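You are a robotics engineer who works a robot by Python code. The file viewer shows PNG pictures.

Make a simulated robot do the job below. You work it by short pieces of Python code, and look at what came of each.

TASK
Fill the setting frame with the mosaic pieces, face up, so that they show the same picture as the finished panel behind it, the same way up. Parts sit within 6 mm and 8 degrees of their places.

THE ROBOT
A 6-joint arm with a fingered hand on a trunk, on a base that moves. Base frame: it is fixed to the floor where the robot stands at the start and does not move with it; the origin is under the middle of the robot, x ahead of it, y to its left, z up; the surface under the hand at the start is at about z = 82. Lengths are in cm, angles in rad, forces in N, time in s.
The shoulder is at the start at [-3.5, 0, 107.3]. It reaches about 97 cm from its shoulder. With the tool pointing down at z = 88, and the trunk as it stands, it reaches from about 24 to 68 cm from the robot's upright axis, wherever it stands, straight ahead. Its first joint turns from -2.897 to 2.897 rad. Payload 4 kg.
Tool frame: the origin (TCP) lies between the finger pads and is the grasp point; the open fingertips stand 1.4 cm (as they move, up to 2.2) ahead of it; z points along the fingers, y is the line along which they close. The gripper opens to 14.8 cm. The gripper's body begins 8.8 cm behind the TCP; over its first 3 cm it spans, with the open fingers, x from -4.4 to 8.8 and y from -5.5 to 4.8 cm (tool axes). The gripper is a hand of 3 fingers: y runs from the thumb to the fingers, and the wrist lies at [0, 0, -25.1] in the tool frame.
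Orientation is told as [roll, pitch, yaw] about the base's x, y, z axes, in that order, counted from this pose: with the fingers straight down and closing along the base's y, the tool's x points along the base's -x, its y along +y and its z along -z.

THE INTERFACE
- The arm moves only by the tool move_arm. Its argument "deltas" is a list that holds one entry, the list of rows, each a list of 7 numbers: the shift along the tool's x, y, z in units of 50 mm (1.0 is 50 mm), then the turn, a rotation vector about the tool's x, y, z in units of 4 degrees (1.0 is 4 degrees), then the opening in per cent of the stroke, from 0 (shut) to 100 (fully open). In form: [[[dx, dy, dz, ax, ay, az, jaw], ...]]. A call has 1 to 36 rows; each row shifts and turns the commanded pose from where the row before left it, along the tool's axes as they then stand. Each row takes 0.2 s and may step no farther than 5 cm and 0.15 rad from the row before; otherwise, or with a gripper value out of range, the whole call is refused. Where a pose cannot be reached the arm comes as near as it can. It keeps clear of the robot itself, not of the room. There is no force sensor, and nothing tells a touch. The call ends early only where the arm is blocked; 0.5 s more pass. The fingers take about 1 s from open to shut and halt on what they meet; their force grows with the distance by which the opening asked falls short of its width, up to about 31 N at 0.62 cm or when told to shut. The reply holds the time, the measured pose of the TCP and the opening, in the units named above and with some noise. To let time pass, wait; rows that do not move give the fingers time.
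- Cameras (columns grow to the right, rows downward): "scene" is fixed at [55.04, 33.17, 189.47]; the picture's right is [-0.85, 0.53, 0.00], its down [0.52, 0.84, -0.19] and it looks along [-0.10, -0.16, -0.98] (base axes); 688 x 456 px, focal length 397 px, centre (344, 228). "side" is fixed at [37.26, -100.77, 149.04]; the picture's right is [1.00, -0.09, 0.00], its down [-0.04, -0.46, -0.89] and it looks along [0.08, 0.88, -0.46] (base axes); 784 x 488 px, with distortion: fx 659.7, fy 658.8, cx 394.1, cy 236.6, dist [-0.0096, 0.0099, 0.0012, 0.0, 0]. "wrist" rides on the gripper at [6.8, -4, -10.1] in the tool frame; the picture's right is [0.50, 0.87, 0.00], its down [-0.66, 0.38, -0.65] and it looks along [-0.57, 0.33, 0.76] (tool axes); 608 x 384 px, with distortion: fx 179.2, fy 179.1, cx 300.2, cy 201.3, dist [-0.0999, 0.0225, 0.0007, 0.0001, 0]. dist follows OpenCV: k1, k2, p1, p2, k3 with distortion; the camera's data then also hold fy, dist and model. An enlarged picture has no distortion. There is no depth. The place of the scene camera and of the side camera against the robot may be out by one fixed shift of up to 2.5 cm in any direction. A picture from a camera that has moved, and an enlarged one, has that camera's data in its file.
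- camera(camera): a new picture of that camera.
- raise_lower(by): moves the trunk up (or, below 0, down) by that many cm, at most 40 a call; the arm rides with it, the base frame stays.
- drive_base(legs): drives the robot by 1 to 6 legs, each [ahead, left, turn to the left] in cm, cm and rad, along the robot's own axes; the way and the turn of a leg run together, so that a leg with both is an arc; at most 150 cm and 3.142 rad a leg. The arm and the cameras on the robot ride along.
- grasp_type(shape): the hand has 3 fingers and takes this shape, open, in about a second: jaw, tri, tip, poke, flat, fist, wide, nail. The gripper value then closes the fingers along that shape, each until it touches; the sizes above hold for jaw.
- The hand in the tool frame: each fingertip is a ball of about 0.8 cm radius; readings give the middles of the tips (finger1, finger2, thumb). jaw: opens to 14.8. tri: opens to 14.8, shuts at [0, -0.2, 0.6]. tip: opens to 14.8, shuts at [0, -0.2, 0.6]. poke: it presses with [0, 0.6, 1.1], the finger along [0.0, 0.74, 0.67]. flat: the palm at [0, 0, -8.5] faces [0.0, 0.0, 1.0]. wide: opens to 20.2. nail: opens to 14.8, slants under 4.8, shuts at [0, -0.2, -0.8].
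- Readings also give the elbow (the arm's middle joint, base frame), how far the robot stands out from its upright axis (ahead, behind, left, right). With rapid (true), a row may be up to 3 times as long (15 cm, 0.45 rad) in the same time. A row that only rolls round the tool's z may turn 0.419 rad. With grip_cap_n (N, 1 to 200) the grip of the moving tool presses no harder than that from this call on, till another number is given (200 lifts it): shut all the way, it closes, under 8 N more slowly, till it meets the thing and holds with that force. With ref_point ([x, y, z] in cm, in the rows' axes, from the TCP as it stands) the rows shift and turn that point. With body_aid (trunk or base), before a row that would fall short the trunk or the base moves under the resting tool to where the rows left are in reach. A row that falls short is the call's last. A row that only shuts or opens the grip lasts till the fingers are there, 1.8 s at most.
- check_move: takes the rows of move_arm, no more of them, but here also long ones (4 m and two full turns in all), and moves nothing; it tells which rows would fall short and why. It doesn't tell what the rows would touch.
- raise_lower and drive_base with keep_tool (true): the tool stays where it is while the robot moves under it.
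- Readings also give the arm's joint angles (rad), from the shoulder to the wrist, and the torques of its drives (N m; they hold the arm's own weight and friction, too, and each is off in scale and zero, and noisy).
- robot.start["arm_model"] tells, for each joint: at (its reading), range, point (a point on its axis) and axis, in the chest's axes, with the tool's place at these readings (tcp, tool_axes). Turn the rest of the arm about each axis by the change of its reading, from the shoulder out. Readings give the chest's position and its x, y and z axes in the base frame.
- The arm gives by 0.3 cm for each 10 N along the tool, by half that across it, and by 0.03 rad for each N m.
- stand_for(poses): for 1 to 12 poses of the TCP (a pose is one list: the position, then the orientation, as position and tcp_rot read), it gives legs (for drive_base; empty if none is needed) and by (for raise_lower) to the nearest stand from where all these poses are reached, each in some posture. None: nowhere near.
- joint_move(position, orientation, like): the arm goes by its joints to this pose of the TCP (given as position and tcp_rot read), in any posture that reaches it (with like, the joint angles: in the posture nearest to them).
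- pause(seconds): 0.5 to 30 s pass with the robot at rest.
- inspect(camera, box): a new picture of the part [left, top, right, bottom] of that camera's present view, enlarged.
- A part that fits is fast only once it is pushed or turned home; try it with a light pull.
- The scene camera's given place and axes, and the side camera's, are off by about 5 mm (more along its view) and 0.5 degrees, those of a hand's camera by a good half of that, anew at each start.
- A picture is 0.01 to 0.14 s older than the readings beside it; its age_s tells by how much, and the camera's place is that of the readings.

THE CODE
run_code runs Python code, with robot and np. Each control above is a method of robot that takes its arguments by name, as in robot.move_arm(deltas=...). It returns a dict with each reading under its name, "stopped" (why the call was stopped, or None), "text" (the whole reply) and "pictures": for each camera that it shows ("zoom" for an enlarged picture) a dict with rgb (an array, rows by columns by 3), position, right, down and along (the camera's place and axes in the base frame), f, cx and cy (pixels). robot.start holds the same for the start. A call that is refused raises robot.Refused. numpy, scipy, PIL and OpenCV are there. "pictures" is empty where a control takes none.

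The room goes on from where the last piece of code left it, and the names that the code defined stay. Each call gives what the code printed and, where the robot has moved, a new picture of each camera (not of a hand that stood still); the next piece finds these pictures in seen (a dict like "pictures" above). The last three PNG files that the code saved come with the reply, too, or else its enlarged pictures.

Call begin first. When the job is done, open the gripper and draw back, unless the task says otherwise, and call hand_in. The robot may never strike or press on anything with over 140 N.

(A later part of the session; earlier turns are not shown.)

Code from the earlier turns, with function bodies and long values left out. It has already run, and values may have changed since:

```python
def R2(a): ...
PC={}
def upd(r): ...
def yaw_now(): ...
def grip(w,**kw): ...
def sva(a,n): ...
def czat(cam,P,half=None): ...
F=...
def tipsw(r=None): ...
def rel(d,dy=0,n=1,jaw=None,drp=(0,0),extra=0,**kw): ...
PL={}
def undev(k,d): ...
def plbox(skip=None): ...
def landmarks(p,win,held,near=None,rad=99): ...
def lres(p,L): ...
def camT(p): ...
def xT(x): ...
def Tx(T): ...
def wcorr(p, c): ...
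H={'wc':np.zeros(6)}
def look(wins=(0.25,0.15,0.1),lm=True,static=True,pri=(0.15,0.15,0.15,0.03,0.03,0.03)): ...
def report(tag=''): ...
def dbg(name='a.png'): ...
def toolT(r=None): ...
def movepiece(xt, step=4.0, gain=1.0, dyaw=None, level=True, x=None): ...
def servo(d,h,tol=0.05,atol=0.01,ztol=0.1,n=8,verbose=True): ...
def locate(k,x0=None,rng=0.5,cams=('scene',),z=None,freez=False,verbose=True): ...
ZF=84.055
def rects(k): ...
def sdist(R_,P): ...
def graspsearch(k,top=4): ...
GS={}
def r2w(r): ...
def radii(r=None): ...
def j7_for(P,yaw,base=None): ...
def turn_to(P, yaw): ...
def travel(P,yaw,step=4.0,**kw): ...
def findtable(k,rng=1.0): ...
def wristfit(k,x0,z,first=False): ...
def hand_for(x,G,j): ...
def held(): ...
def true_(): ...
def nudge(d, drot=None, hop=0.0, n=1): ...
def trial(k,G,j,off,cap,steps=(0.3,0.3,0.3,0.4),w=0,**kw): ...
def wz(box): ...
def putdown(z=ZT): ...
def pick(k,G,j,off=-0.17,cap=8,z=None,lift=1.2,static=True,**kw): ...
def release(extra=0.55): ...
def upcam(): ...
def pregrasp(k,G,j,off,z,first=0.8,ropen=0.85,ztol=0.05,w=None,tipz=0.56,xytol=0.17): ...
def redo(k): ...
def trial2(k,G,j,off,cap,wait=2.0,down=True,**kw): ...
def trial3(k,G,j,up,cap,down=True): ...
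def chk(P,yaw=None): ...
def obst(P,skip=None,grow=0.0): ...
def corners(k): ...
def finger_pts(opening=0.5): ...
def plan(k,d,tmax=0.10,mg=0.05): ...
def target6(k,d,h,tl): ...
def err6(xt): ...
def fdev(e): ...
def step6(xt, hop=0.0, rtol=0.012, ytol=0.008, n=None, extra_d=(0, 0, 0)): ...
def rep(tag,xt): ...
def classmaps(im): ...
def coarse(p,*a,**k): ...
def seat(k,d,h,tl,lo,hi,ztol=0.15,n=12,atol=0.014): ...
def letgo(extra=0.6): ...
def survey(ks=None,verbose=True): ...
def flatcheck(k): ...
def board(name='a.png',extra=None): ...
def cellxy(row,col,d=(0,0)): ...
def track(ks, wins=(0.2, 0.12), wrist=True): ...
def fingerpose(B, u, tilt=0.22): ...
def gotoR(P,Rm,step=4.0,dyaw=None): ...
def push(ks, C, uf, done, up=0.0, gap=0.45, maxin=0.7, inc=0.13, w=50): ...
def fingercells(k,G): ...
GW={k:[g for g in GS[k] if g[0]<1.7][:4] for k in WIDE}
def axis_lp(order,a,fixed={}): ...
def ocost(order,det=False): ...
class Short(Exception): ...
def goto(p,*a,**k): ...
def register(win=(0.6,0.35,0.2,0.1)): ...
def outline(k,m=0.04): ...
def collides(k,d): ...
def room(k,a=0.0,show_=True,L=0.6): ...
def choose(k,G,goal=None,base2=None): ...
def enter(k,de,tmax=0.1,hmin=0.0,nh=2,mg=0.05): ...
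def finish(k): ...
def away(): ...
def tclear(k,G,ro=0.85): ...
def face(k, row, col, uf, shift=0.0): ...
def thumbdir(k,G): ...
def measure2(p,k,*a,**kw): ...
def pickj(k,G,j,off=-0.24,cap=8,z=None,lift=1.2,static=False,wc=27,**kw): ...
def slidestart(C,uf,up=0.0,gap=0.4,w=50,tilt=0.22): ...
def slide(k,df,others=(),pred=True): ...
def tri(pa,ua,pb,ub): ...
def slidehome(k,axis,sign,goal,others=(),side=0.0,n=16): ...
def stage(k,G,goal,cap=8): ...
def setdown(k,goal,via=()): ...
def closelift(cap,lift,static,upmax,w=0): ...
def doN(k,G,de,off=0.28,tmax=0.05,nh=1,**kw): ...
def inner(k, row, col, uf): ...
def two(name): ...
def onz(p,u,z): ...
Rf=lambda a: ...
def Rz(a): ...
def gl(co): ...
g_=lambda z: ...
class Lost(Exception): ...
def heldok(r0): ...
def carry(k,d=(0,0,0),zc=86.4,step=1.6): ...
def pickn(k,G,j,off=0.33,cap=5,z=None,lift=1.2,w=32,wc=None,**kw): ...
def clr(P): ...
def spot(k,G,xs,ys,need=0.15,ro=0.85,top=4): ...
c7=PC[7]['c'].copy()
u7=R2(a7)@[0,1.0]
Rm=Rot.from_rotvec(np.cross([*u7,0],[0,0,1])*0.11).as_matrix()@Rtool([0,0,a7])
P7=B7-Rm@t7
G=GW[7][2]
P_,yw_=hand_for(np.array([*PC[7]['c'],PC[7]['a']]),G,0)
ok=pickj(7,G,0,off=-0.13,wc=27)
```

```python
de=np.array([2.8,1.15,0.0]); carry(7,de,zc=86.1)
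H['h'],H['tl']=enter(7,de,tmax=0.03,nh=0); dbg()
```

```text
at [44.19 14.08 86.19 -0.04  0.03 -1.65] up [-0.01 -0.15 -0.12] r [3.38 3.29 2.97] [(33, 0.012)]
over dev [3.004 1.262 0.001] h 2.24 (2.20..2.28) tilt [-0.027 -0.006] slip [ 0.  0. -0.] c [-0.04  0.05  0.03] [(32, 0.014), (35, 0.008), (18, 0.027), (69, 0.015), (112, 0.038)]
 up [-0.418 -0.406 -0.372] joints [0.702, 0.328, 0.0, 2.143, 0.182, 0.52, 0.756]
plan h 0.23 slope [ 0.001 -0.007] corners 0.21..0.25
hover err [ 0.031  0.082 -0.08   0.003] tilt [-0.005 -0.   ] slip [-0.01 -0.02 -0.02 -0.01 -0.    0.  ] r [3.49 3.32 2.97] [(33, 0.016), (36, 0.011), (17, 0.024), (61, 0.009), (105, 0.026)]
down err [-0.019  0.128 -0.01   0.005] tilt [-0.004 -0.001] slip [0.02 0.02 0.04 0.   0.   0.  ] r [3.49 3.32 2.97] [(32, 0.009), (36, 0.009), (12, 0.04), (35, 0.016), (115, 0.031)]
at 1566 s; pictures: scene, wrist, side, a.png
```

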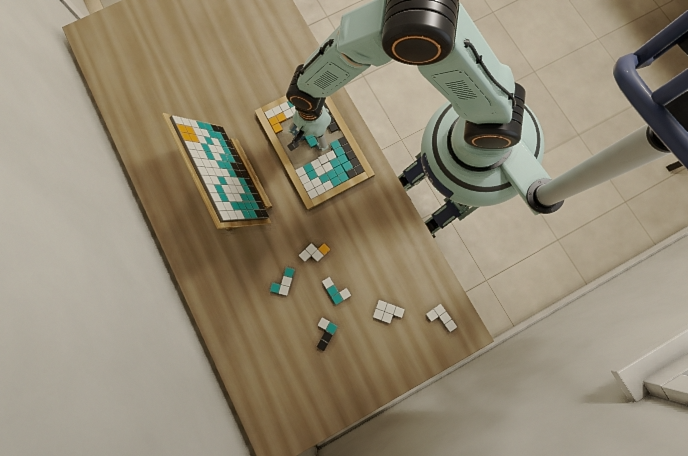

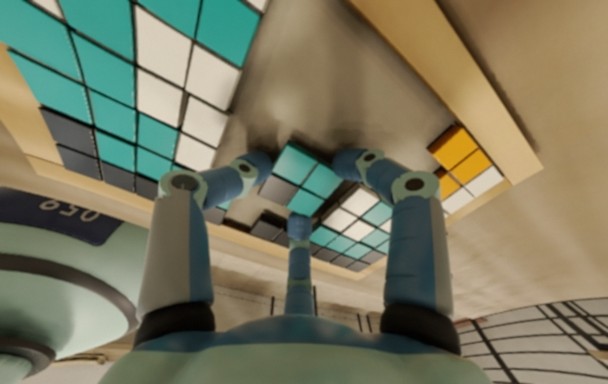

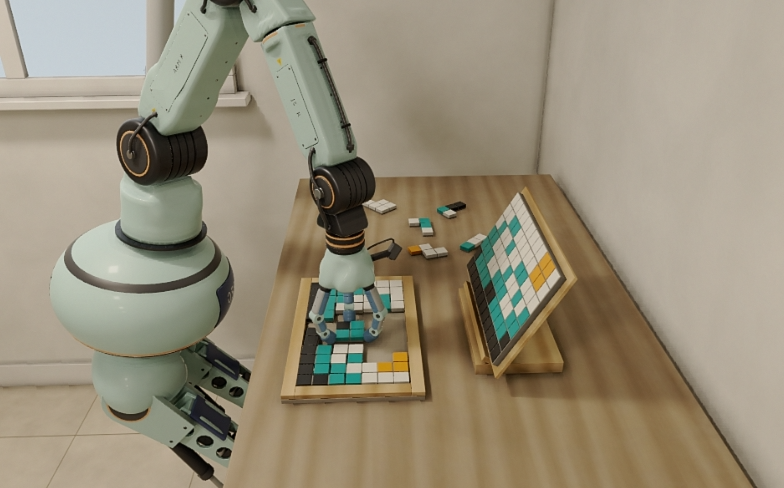

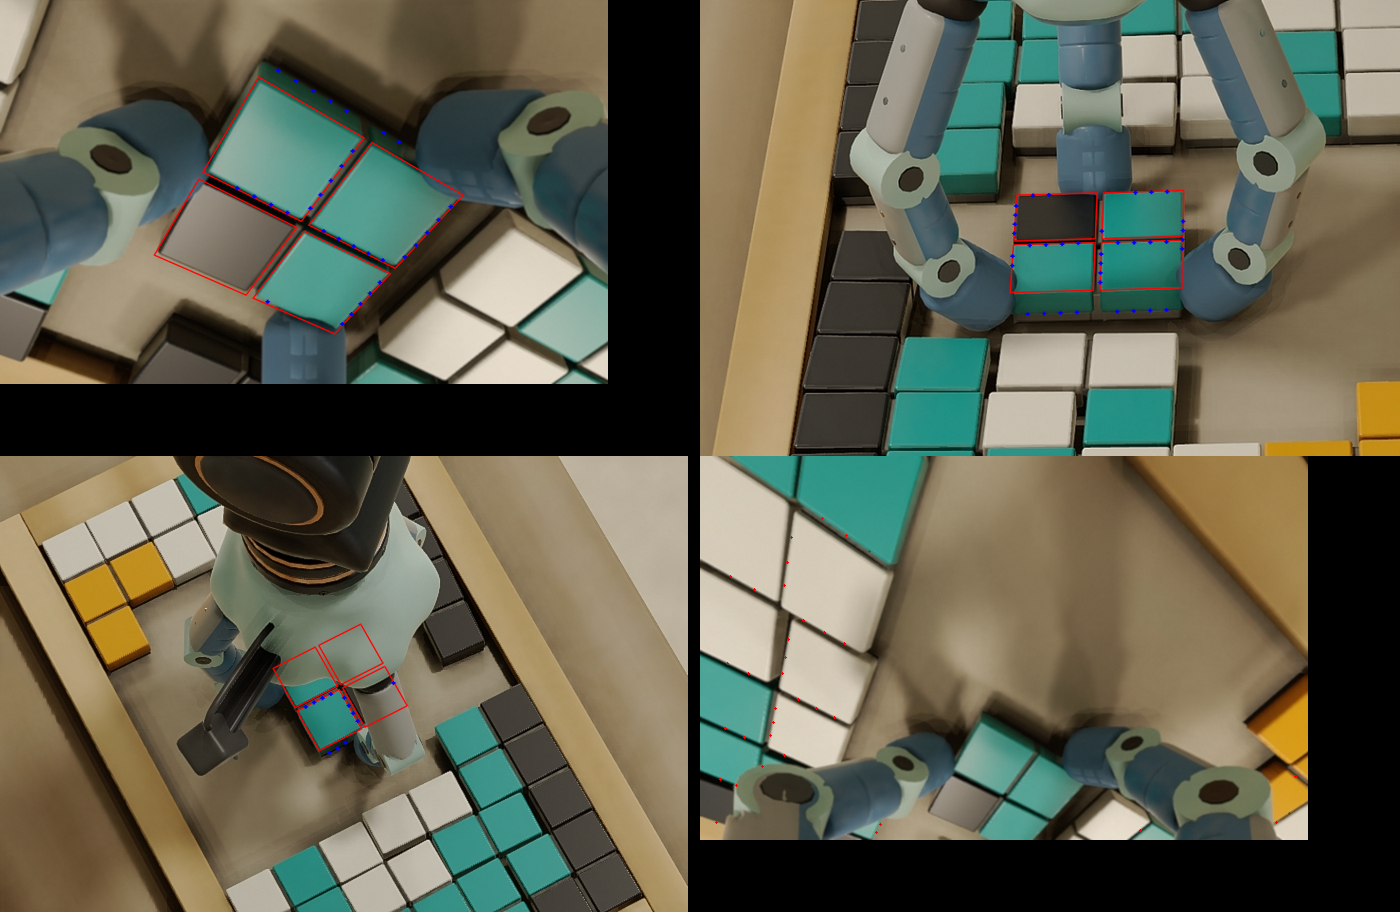

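```python
letgo(extra=0.35); away(); PL[7]=H['xrel'][[0,1,5]]; survey([7,14,5])
slidestart(face(7,4,6,(0,-1),shift=-1.2),(0,-1),up=0.0); slidehome(7,1,-1,0.15,others=(5,))
away(); survey([7,5])
slidestart(face(7,4,6,(-1,0),shift=1.1),(-1,0),up=0.0); slidehome(7,0,-1,-0.22,others=(14,))
away(); survey([7,14,5,9]); board()
```

```text
7 dev [2.768 1.195 0.013] moved 0.09 39 0.018
14 dev [ 0.074  0.035 -0.076] moved 0.02 20 0.050
5 dev [ 0.108 -0.14  -0.035] moved 0.02 53 0.016
[0, -0.45] tip z 0.02 r 4.54 {7: (array([2.775, 1.086, 0.019]), [45, 16]), 5: (array([ 0.14 , -0.092, -0.034]), [48, 3])}
[0.0, -0.45] tip z 0.18 r 4.54 {7: (array([2.843, 0.669, 0.011]), [37, 17]), 5: (array([ 0.143, -0.09 , -0.033]), [48, 0])}
[0.0, np.float64(-0.36888867961436034)] tip z -0.05 r 4.54 {7: (array([2.861, 0.152, 0.014]), [35, 17]), 5: (array([ 0.144, -0.091, -0.032]), [48, 0])}
7 dev [2.838 0.085 0.02 ] moved 0.07 40 0.022
5 dev [ 0.117 -0.13  -0.035] moved 0.05 50 0.012
[-0.45, 0] tip z -0.16 r 4.47 {7: (array([2.807, 0.091, 0.024]), [37, 20]), 14: (array([-0.107, -0.038,  0.005]), [16, 8])}
[-0.45, 0.0] tip z -0.01 r 4.52 {7: (array([2.381, 0.068, 0.043]), [39, 18]), 14: (array([-0.114,  0.042,  0.01 ]), [16, 7])}
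[-0.45, 0.0] tip z 0.11 r 4.52 {7: (array([1.923, 0.043, 0.06 ]), [36, 18]), 14: (array([-0.114, -0.184,  0.012]), [14, 7])}
[-0.45, 0.0] tip z -0.03 r 4.52 {7: (array([1.38 , 0.021, 0.082]), [35, 17]), 14: (array([-0.115, -0.161,  0.012]), [15, 6])}
[-0.45, 0.0] tip z -0.11 r 4.52 {7: (array([ 0.916, -0.036,  0.092]), [34, 13]), 14: (array([-0.112, -0.164,  0.014]), [16, 4])}
[-0.45, 0.0] tip z -0.08 r 4.52 {7: (array([ 0.471, -0.029,  0.088]), [33, 16]), 14: (array([-0.105, -0.171,  0.01 ]), [14, 5])}
[-0.45, 0.0] tip z -0.03 r 4.52 {7: (array([0.097, 0.049, 0.077]), [38, 14]), 14: (array([-0.113, -0.082,  0.015]), [16, 3])}
[np.float64(-0.16662045156041547), 0.0] tip z -0.02 r 4.52 {7: (array([-0.012,  0.043,  0.068]), [38, 13]), 14: (array([-0.123, -0.062,  0.019]), [16, 2])}
[-0.13, 0.0] tip z -0.01 r 4.64 {7: (array([-0.1  ,  0.019,  0.046]), [35, 12]), 14: (array([-0.132, -0.056,  0.022]), [17, 0])}
[-0.13, 0.0] tip z 0.12 r 4.64 {7: (array([-0.104,  0.021,  0.048]), [36, 14]), 14: (array([-0.134, -0.057,  0.022]), [17, 0])}
[-0.13, 0.0] tip z 0.13 r 4.64 {7: (array([-0.198,  0.037,  0.009]), [35, 16]), 14: (array([-0.141, -0.049,  0.02 ]), [17, 0])}
7 dev [-0.222  0.04   0.01 ] moved 0.02 36 0.034
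14 dev [-0.132 -0.016  0.001] moved 0.03 24 0.002
5 dev [ 0.109 -0.137 -0.035] moved 0.01 55 0.018
9 dev [-0.059 -0.086 -0.042] moved 0.00 32 0.033
at 1606 s; pictures: scene, wrist, side, a.png
```

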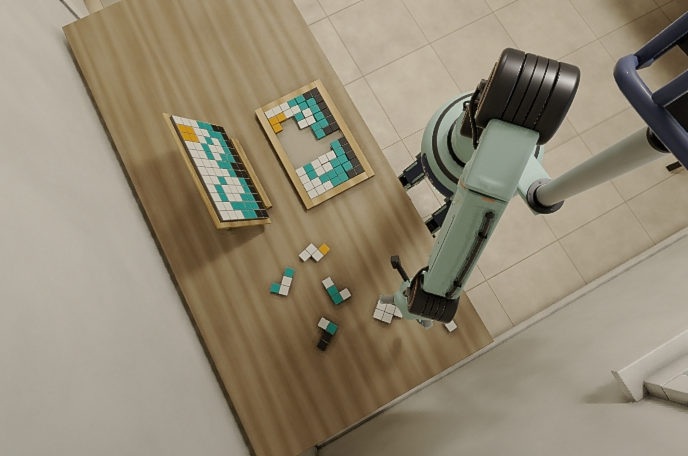

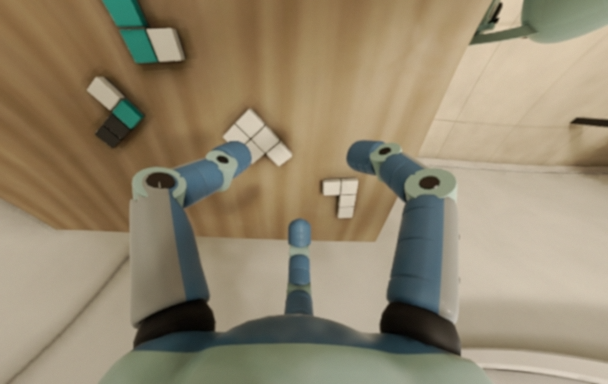

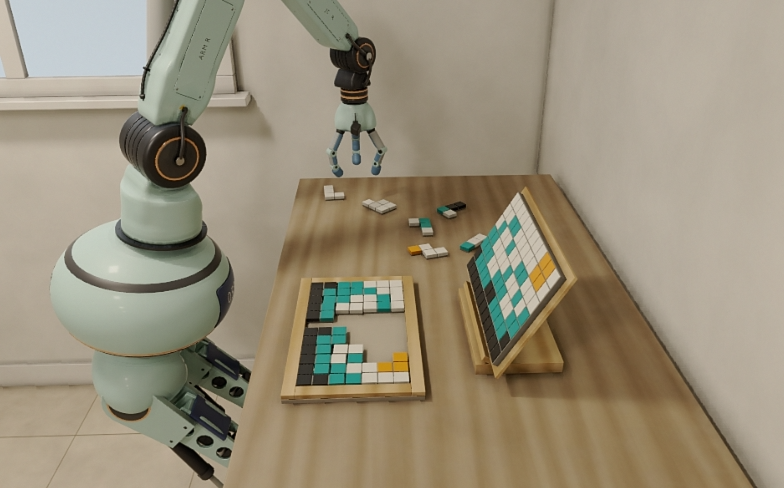

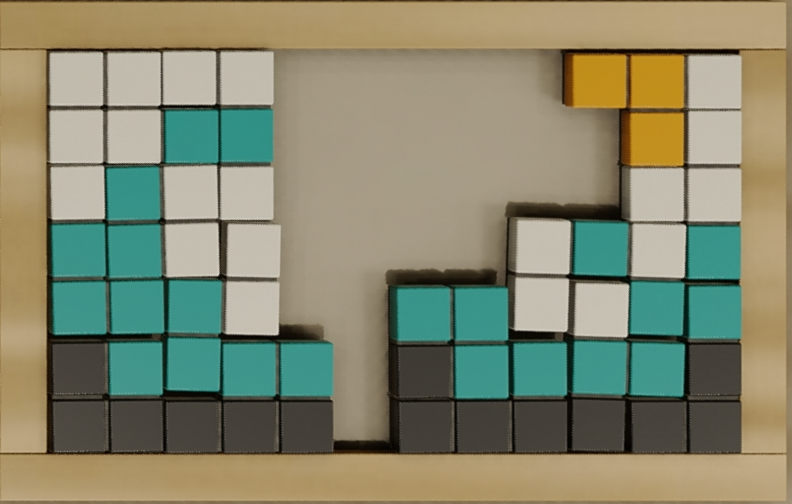

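```python
def shove(ks,C,uf,maxin=0.6,up=0.1,gap=0.35,tilt=0.2,inc=0.14,dr=0.17,done=None):
    slidestart(C,uf,up=up,gap=gap,tilt=tilt); u=R2(F[2])@np.array(uf,float); u/=np.linalg.norm(u); i=H['fi']
    rb=r2b=np.median(radii()); s=0; log=[]
    while s<gap+maxin:
        d=max(gap-0.1,inc) if s==0 else inc; nudge([*(u*d),0]); s+=d; log.append((round(s-gap,2),round(float(radii()[i]),2)))
        if done is not None:
            track(ks)
            if done(): break
        if radii()[i]-4.5>dr and s>gap+0.1: break
    print(log,'z %.2f'%(tipsw()[i,2]-ZF)); nudge([*(-u*min(0.3,gap)),0.35],n=2); rel([*(-u*0.2),3.2],n=3)
shove([7],face(7,5,6,(0,-1),shift=0.5),(0,-1),up=0.2,gap=0.2,tilt=0.15)
shove([14],face(14,6,6,(0,-1),shift=0.0),(0,-1),up=0.2,gap=0.3,tilt=0.15,maxin=0.45)
shove([5],face(5,3,8,(-1,0),shift=0.5),(-1,0))
away(); survey([7,14,5,9,17,3]); print(room(10))
```

```text
[(-0.06, 4.5), (0.08, 4.5), (0.22, 4.52), (0.36, 4.52), (0.5, 4.56), (0.64, 4.56)] z 0.46
[(-0.1, 4.5), (0.04, 4.5), (0.18, 4.5), (0.32, 4.5), (0.46, 4.5)] z 0.05
[(-0.1, 4.55), (0.04, 4.55), (0.18, 4.55), (0.32, 4.55), (0.46, 4.55), (0.6, 4.59)] z 0.28
7 dev [-0.205 -0.291  0.012] moved 0.33 34 0.030
14 dev [-0.134 -0.254 -0.002] moved 0.24 25 0.008
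5 dev [-0.219 -0.215 -0.   ] moved 0.34 52 0.018
9 dev [-0.121 -0.208 -0.007] moved 0.14 28 0.012
17 dev [-0.045 -0.12  -0.   ] moved 0.03 40 0.017
3 dev [-0.146  0.112 -0.001] moved 0.00 40 0.005
10 room x -0.05..0.60  y -0.35..0.00 best 0.1 -0.15
(array([ 0.1 , -0.15,  0.  ]), (np.float64(-0.04999999999999949), np.float64(0.6000000000000011)), (np.float64(-0.34999999999999976), np.float64(5.551115123125783e-16)))
at 1639 s; pictures: scene, wrist, side, 3699_zoom.png, 3700_zoom.png, 3701_zoom.png
```

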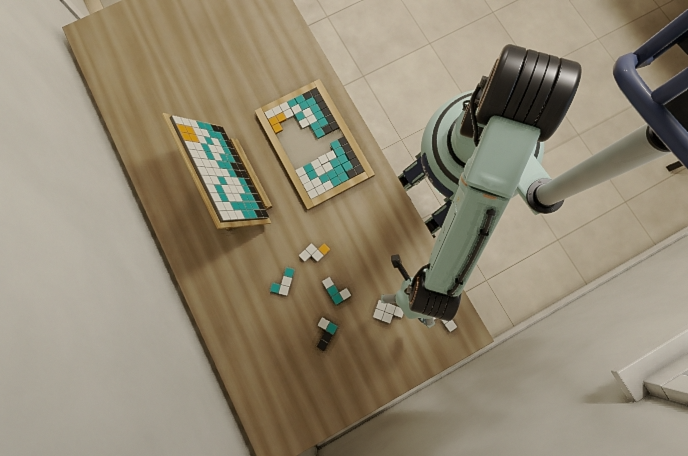

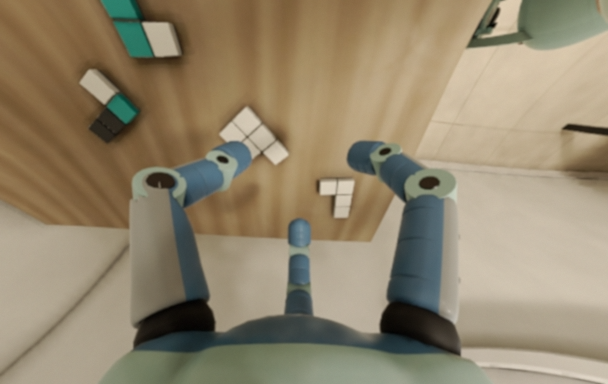

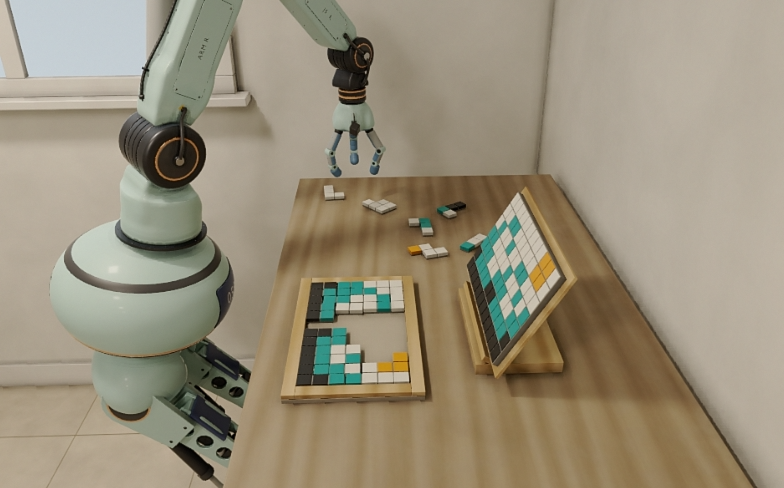

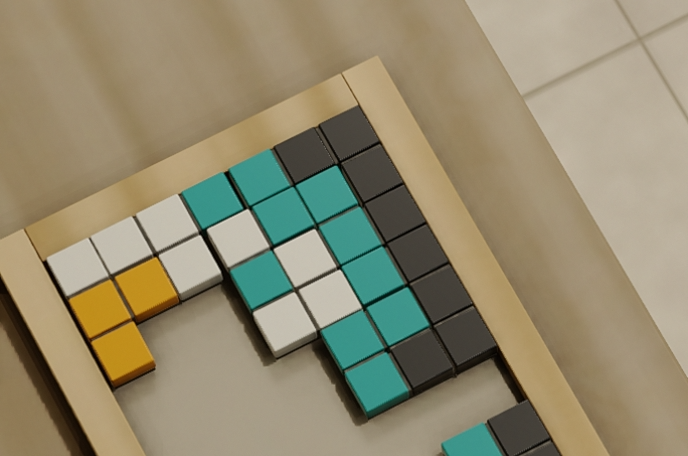

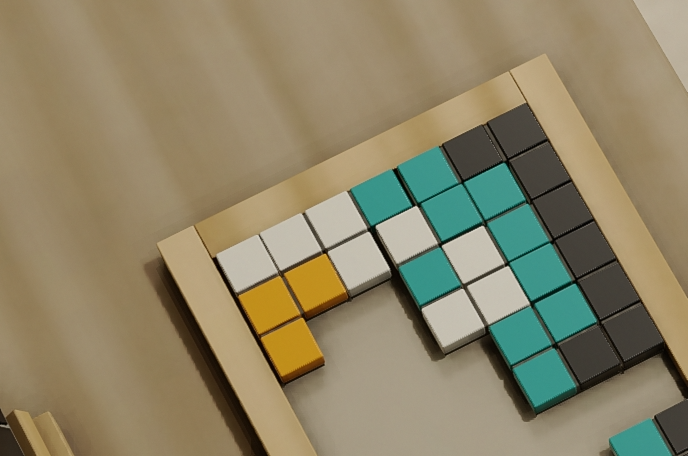

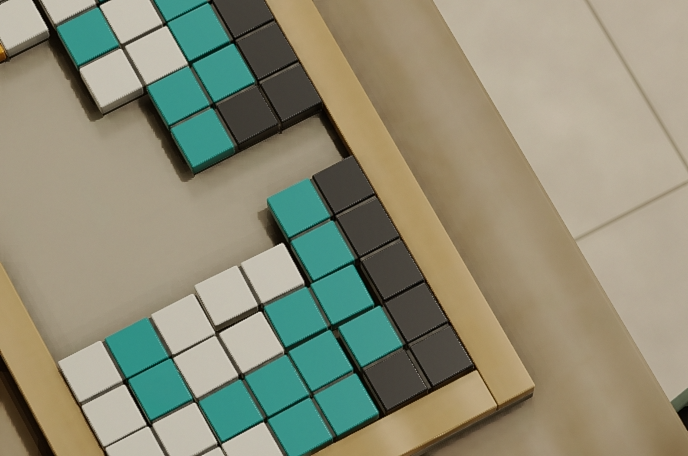

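```python
shove([1],face(1,4,3,(0,1),shift=-0.7),(0,1),maxin=0.55)
shove([3],face(3,5,4,(0,1),shift=0.9),(0,1),up=0.2,gap=0.3,tilt=0.15,maxin=0.45)
away(); survey([1,3,6,11,12,20]); print(room(10)); board()
```

```text
[(-0.1, 4.59), (0.04, 4.6), (0.18, 4.6), (0.32, 4.6), (0.46, 4.78)] z 0.29
[(-0.1, 4.48), (0.04, 4.48), (0.18, 4.48), (0.32, 4.54), (0.46, 4.61)] z 0.27
1 dev [0.051 0.19  0.004] moved 0.22 37 0.020
3 dev [-0.141  0.208  0.001] moved 0.10 40 0.005
6 dev [ 0.036  0.122 -0.006] moved 0.10 40 0.020
11 dev [0.052 0.143 0.014] moved 0.03 36 0.006
12 dev [-0.2    0.052  0.059] moved 0.06 19 0.028
20 dev [0.041 0.2   0.   ] moved 0.00 40 0.009
10 room x -0.05..0.60  y -0.35..0.25 best 0.2 0.0
(array([0.2, 0. , 0. ]), (np.float64(-0.04999999999999949), np.float64(0.6000000000000011)), (np.float64(-0.34999999999999976), np.float64(0.2500000000000008)))
at 1665 s; pictures: scene, wrist, side, a.png
```

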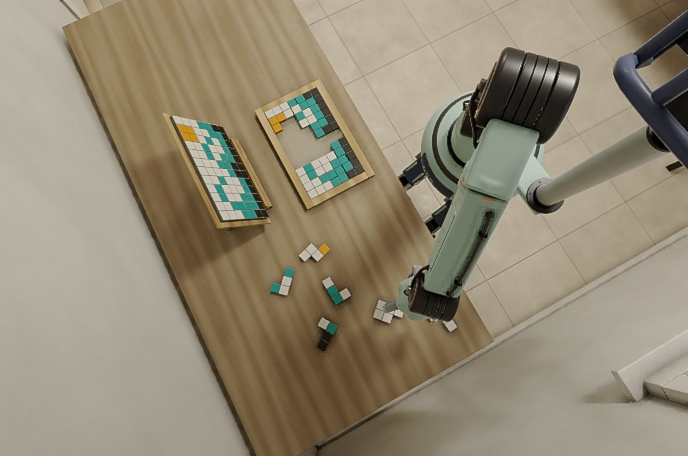

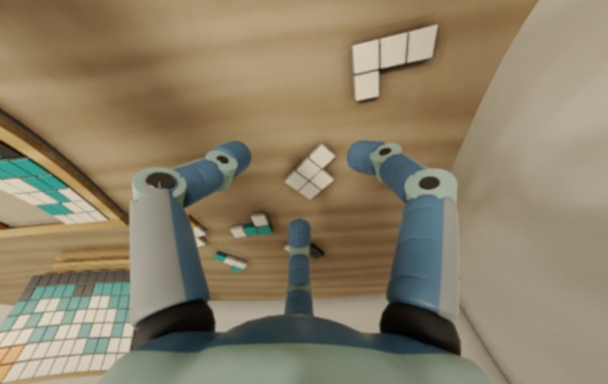

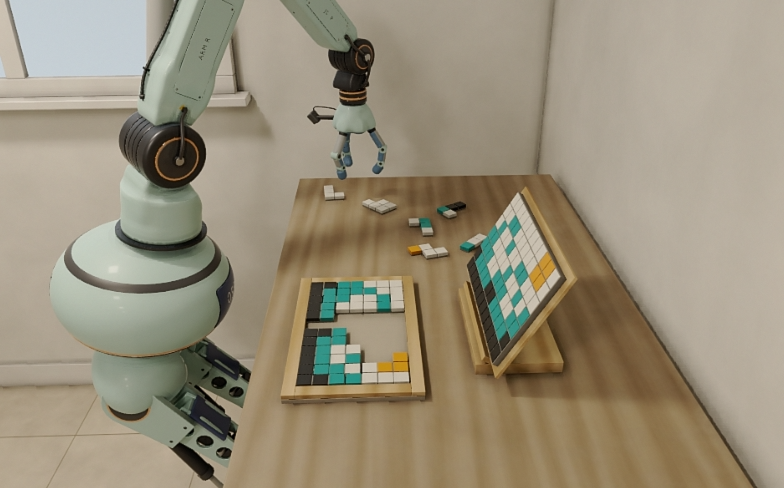

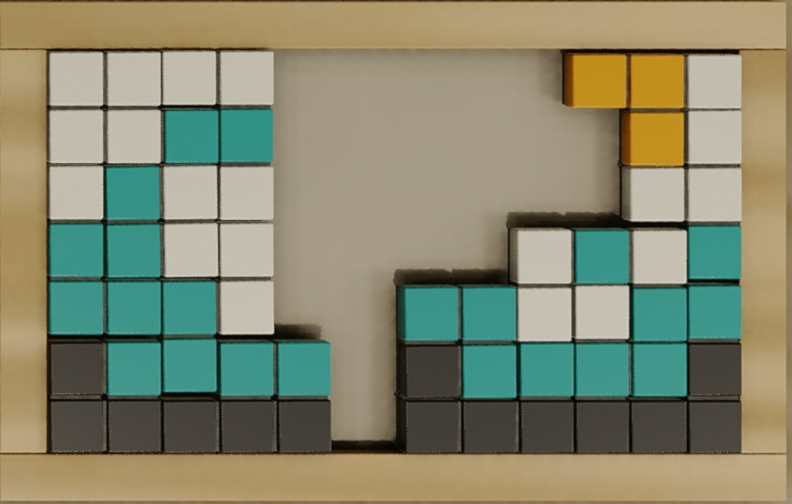

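```python
de=np.array([0.7,-0.05,0.0]); print(GS[10][0])
ok=doN(10,GS[10][0],de,off=0.27,w=34,tmax=0.04,nh=1); print(ok)
```

```text
(np.float64(0.583342516069789), array([-1.3,  0.4]), 70, array([2.24, 2.44, 2.2 ]), array([ 8.888, 10.   ,  0.   ]), array([False, False, False]), array([1.641, 1.679, 1.383]))
j 2 (2, 1.2, -2.51, -2.38, 0.31) clear (1.63, 2)
pre 4 [63.421 36.683  0.499 83.133] err [-0.018 -0.121 -0.031] radii [3.314 3.333 3.26 ]
closed 18 [2.075 2.032 2.19 ]
held [63.557 36.747 84.131 -0.033  0.001  0.477] up [0.348 0.281 0.297] r [1.987 2.036 2.27 ] slip [ 0.05  -0.053  0.004 -0.025  0.004  0.009] [(40, 0.004)]
  at [43.93 13.84 86.71 -0.05 -0.    3.06] up [0.38 0.27 0.34] r [1.99 1.99 2.27] [(29, 0.007)]
over dev [ 0.702  0.139 -0.008] h 2.06 (1.99..2.08) tilt [-0.038  0.001] slip [-0. -0. -0.] c [0.   0.06 0.11] [(27, 0.008), (21, 0.007), (6, 0.022), (65, 0.014), (81, 0.022)]
 up [0.268 0.332 0.377] joints [0.639, 0.304, 0.0, 2.225, 0.094, 0.457, 0.175]
plan h 0.49 slope [ 0.    -0.008] corners 0.47..0.51
hover err [ 0.076  0.083  0.251 -0.004] tilt [0.017 0.031] slip [ 0.03  0.03  0.11  0.02  0.03 -0.  ] r [2.09 2.17 2.27] [(26, 0.006), (23, 0.044), (5, 0.022), (63, 0.012), (82, 0.022)]
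hover err [-0.169 -0.049  0.047  0.008] tilt [-0.019 -0.022] slip [-0.02 -0.04 -0.09 -0.02 -0.02  0.  ] r [2.09 2.17 2.27] [(24, 0.01), (19, 0.006), (9, 0.017), (63, 0.012), (87, 0.021)]
down err [-0.028 -0.001  0.11   0.001] tilt [ 0.003 -0.007] slip [-0.   -0.    0.01  0.   -0.    0.  ] r [2.09 2.17 2.27] [(22, 0.01), (22, 0.01), (7, 0.019), (57, 0.013), (85, 0.024)]
True
at 1700 s; pictures: scene, wrist, side, a.png
```

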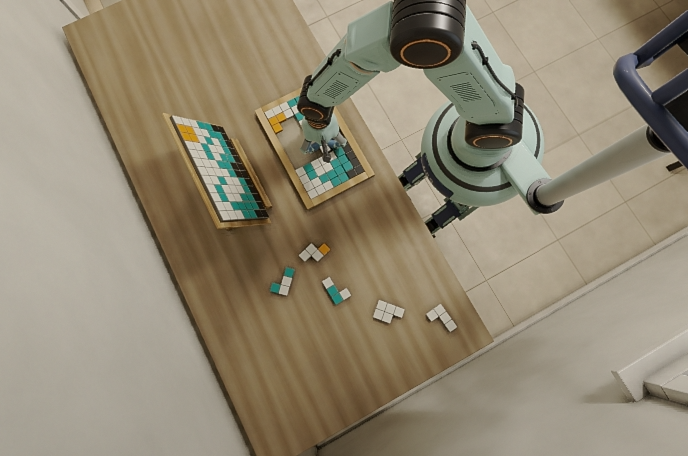

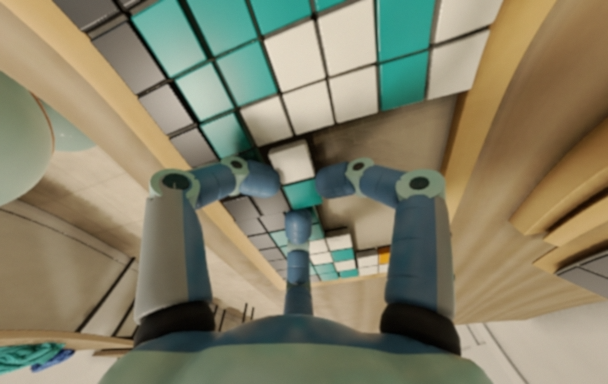

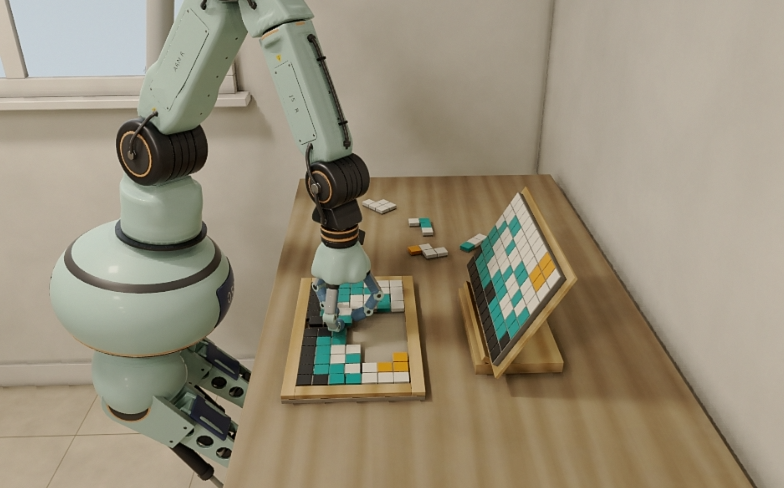

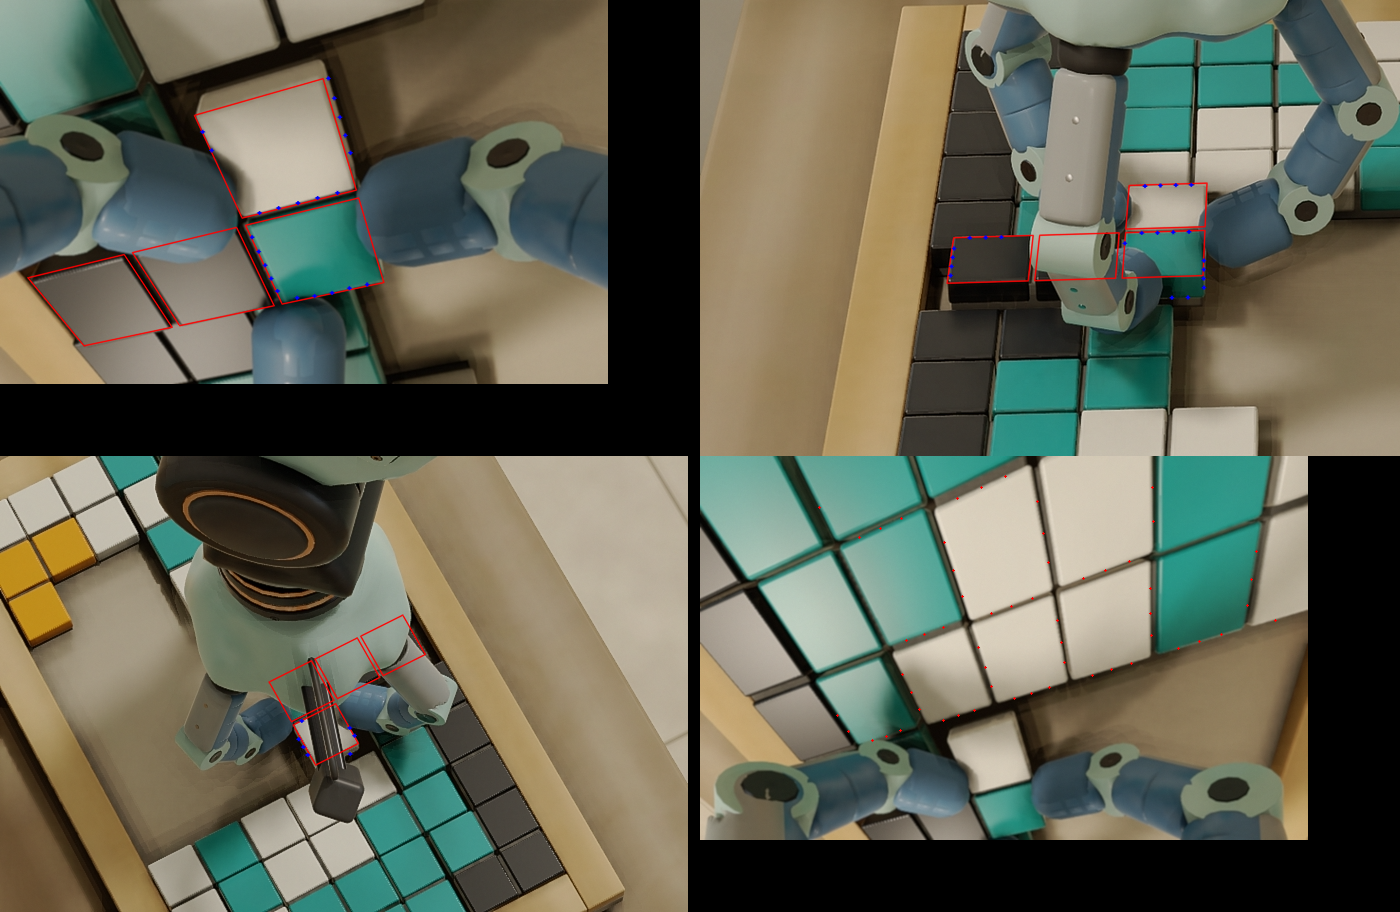

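```python
finish(10)
slidestart(face(10,4,5,(-1,0),shift=-0.1),(-1,0),up=0.0); slidehome(10,0,-1,-0.16)
away(); survey([10,7,14,3,1]); board(); print(spot(4,GS[4][0],np.arange(-1.6,1.5,0.2),np.arange(-2,2.5,0.2),top=12))
```

```text
10 dev [ 0.657 -0.137  0.006] moved 0.09 35 0.019
20 dev [0.041 0.2   0.   ] moved 0.00 40 0.008
11 dev [0.044 0.132 0.013] moved 0.01 38 0.011
6 dev [ 0.032  0.109 -0.007] moved 0.01 40 0.024
numpy/_core/fromnumeric.py:3860: RuntimeWarning: Mean of empty slice.
  return _methods._mean(a, axis=axis, dtype=dtype,
numpy/_core/_methods.py:144: RuntimeWarning: invalid value encountered in scalar divide
  ret = ret.dtype.type(ret / rcount)
12 dev [-8624.22    -77.643     0.445] moved 8624.37 0 nan
1 dev [0.051 0.188 0.003] moved 0.00 37 0.021
3 dev [-0.141  0.2    0.002] moved 0.01 39 0.011
9 dev [-0.128 -0.211 -0.011] moved 0.01 30 0.011
5 dev [-0.216 -0.206 -0.   ] moved 0.01 52 0.016
14 dev [-0.128 -0.259  0.002] moved 0.01 21 0.008
7 dev [-0.205 -0.294  0.005] moved 0.00 33 0.023
10 flat? corners -0.07..0.48 [33, 22] [ 0.696 -0.143  0.019]
[-0.45, 0] tip z -0.20 r 4.52 {10: (array([ 0.601, -0.175,  0.016]), [27, 17])}
[-0.45, 0.0] tip z -0.21 r 4.52 {10: (array([ 0.186, -0.127,  0.01 ]), [24, 16])}
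[np.float64(-0.19593611364457966), 0.0] tip z -0.26 r 4.52 {10: (array([-0.007, -0.137, -0.003]), [22, 16])}
[-0.13, 0.0] tip z -0.30 r 4.52 {10: (array([-0.089, -0.109, -0.006]), [22, 16])}
[-0.13, 0.0] tip z -0.15 r 4.62 {10: (array([-0.09 , -0.107, -0.006]), [21, 16])}
[-0.13, 0.0] tip z -0.14 r 4.62 {10: (array([-0.096, -0.107, -0.004]), [24, 17])}
stalled
10 dev [-0.129 -0.045 -0.017] moved 0.07 33 0.015
7 dev [-0.205 -0.295  0.006] moved 0.00 32 0.024
14 dev [-0.128 -0.258  0.002] moved 0.00 21 0.007
3 dev [-0.142  0.21  -0.002] moved 0.01 39 0.032
1 dev [0.06  0.196 0.005] moved 0.01 36 0.021
[(0.0, -0.0, -0.0, 2.5, 0.21), (0.2, -0.0, -0.2, 2.44, 0.21), (0.4, -0.0, -0.4, 2.24, 0.21), (0.6, -0.0, -0.6, 2.04, 0.21), (0.8, -0.0, -0.8, 1.84, 0.21), (1.0, -0.0, -1.0, 1.64, 0.21), (1.2, -0.0, -1.2, 1.44, 0.21), (1.4, -0.0, -1.4, 1.24, 0.21), (1.6, -0.0, -1.6, 1.04, 0.21), (1.8, -0.0, -1.8, 0.84, 0.21), (2.0, -0.0, -2.0, 0.64, 0.21)]
at 1725 s; pictures: scene, wrist, side, a.png
```

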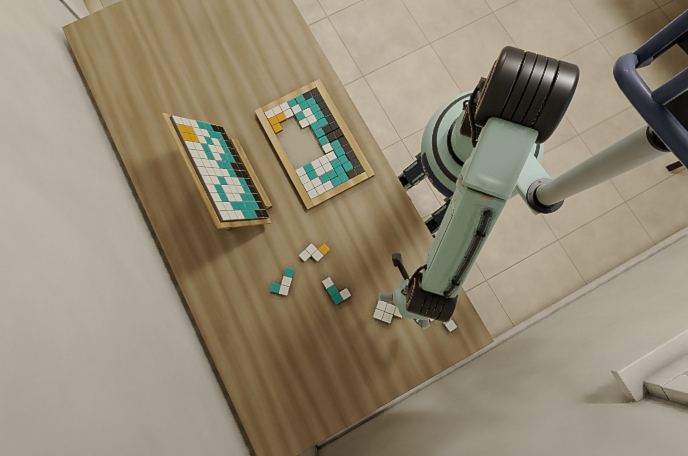

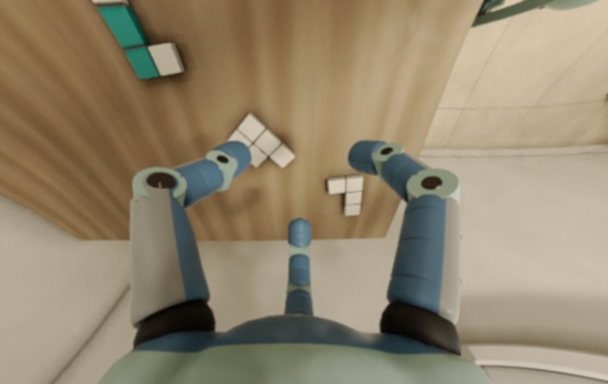

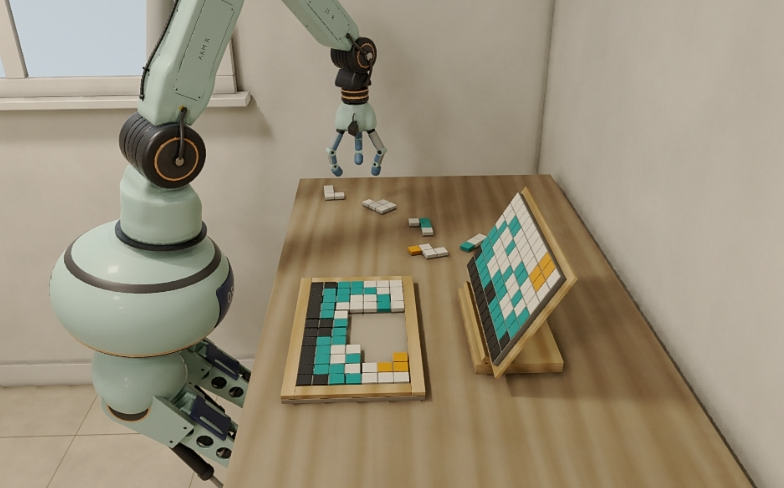

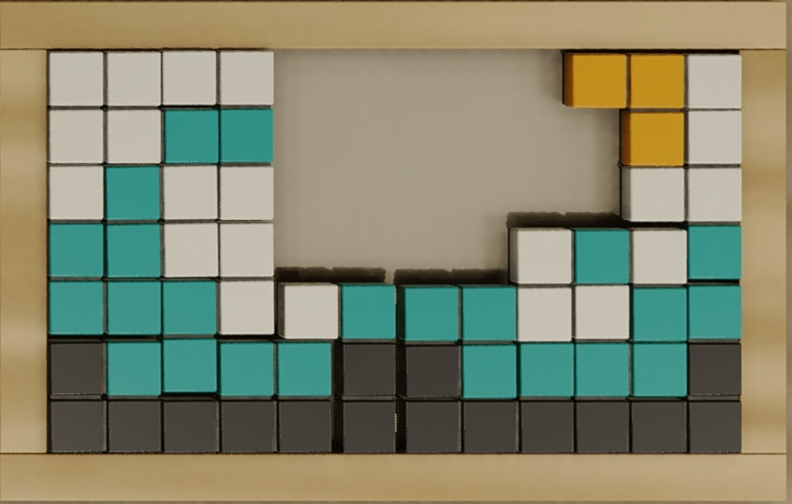

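```python
PL[12]=undev(12,[-0.14,0.1,0.0]); sva(czat('side',[*PL[10][:2],ZF],40)['rgb'],'b.png')
print(spot(4,GS[4][0],[-0.6,-0.5,-0.4,-0.3],[-0.6,-0.8],ro=0.45,need=0.0,top=8))
travel([44,20,93],yaw_now()); findtable(4)
de=np.array([-0.45,-0.7,0.0]); G=GS[4][0]; j,o=choose(4,G,goal=undev(4,de)); print(j,o,tclear(4,G))
ok=pickj(4,G,j,off=-0.15,wc=28); print(ok)
sva(H['pics'][0]['rgb'],'a.png')
if ok: r0=radii(); upd(robot.pause(seconds=3)); heldok(r0)
```

```text
[(0.67, -0.3, -0.6, 2.07, 0.4), (0.72, -0.4, -0.6, 2.09, 0.3), (0.78, -0.5, -0.6, 2.11, 0.2), (0.85, -0.6, -0.6, 2.07, 0.1), (0.85, -0.3, -0.8, 1.87, 0.4), (0.89, -0.4, -0.8, 1.89, 0.3), (0.94, -0.5, -0.8, 1.92, 0.2), (1.0, -0.6, -0.8, 1.95, 0.1)]
2 [(0, 2.58, -1.28, 2.71, -0.88), (1, -1.61, 0.81, 0.62, -2.97), (2, 0.48, 2.91, -1.48, 1.21)] (3.88, 2)
pre 4 [47.115 40.214  0.66  83.147] err [ 0.033  0.107 -0.002] radii [4.47  4.481 4.351]
held [47.07  40.487 84.396  0.004 -0.019  0.618] up [-0.035 -0.21  -0.195] r [3.31  3.478 3.2  ] slip [-0.     0.022  0.007  0.004 -0.014 -0.011] [(61, 0.006)]
True
  at [47.02 40.47 84.4   0.01 -0.03  0.63] up [-0.01 -0.28 -0.2 ] r [3.31 3.56 3.2 ] [(62, 0.006)]
at 1739 s; pictures: scene, wrist, side, b.png, a.png
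```

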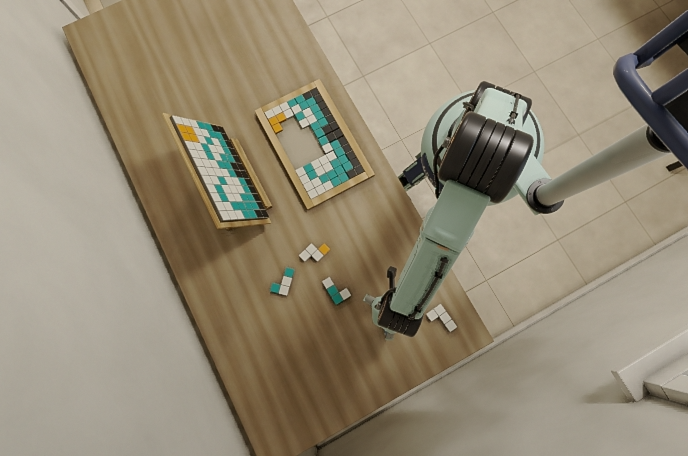

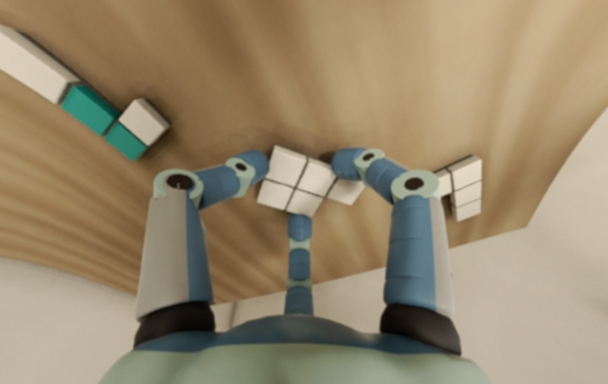

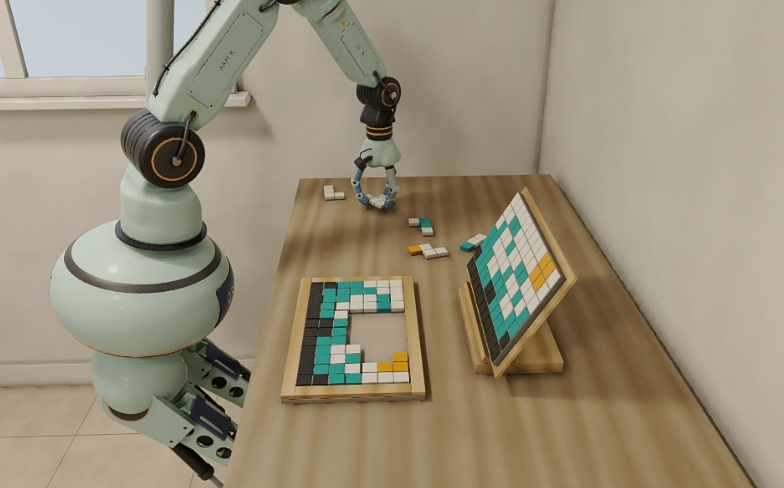

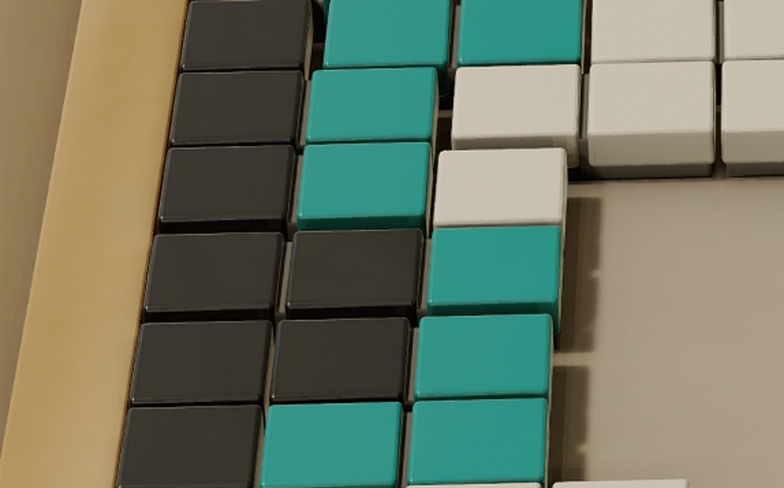

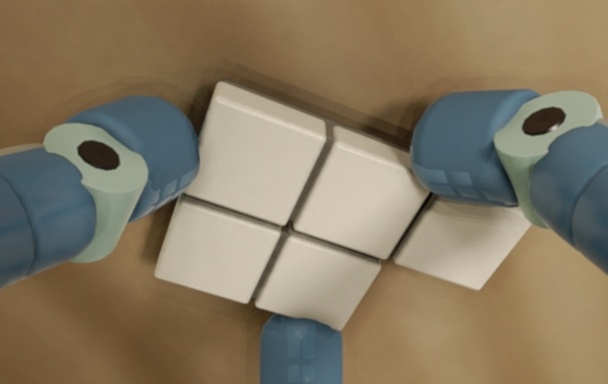

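```python
carry(4,de,zc=86.1)
H['h'],H['tl']=enter(4,de,tmax=0.03,nh=0); dbg()
```

```text
at [43.75 13.77 85.94  0.02 -0.03  3.06] up [ 0.09 -0.3  -0.1 ] r [3.31 3.46 3.12] [(51, 0.008)]
over dev [-0.466 -0.786 -0.006] h 2.17 (2.05..2.28) tilt [ 0.046 -0.021] slip [-0. -0. -0.] c [0.02 0.1  0.05] [(48, 0.005), (48, 0.008), (17, 0.015), (62, 0.008), (142, 0.044)]
 up [ 0.165 -0.216 -0.135] joints [0.677, 0.372, 0.0, 2.047, 0.276, 0.565, 0.873]
plan h 0.16 slope [-0.03  -0.006] corners 0.07..0.24
hover err [ 0.073  0.124 -0.149 -0.004] tilt [-0.001  0.001] slip [ 0.    0.01  0.01  0.    0.   -0.  ] r [3.31 3.46 3.12] [(49, 0.005), (49, 0.01), (16, 0.014), (60, 0.013), (177, 0.043)]
down err [ 0.103  0.132 -0.083 -0.002] tilt [ 0.01  -0.006] slip [ 0.    0.    0.02  0.01 -0.01  0.  ] r [3.31 3.46 3.12] [(50, 0.005), (39, 0.01), (15, 0.018), (47, 0.009), (180, 0.037)]
at 1752 s; pictures: scene, wrist, side, a.png
```

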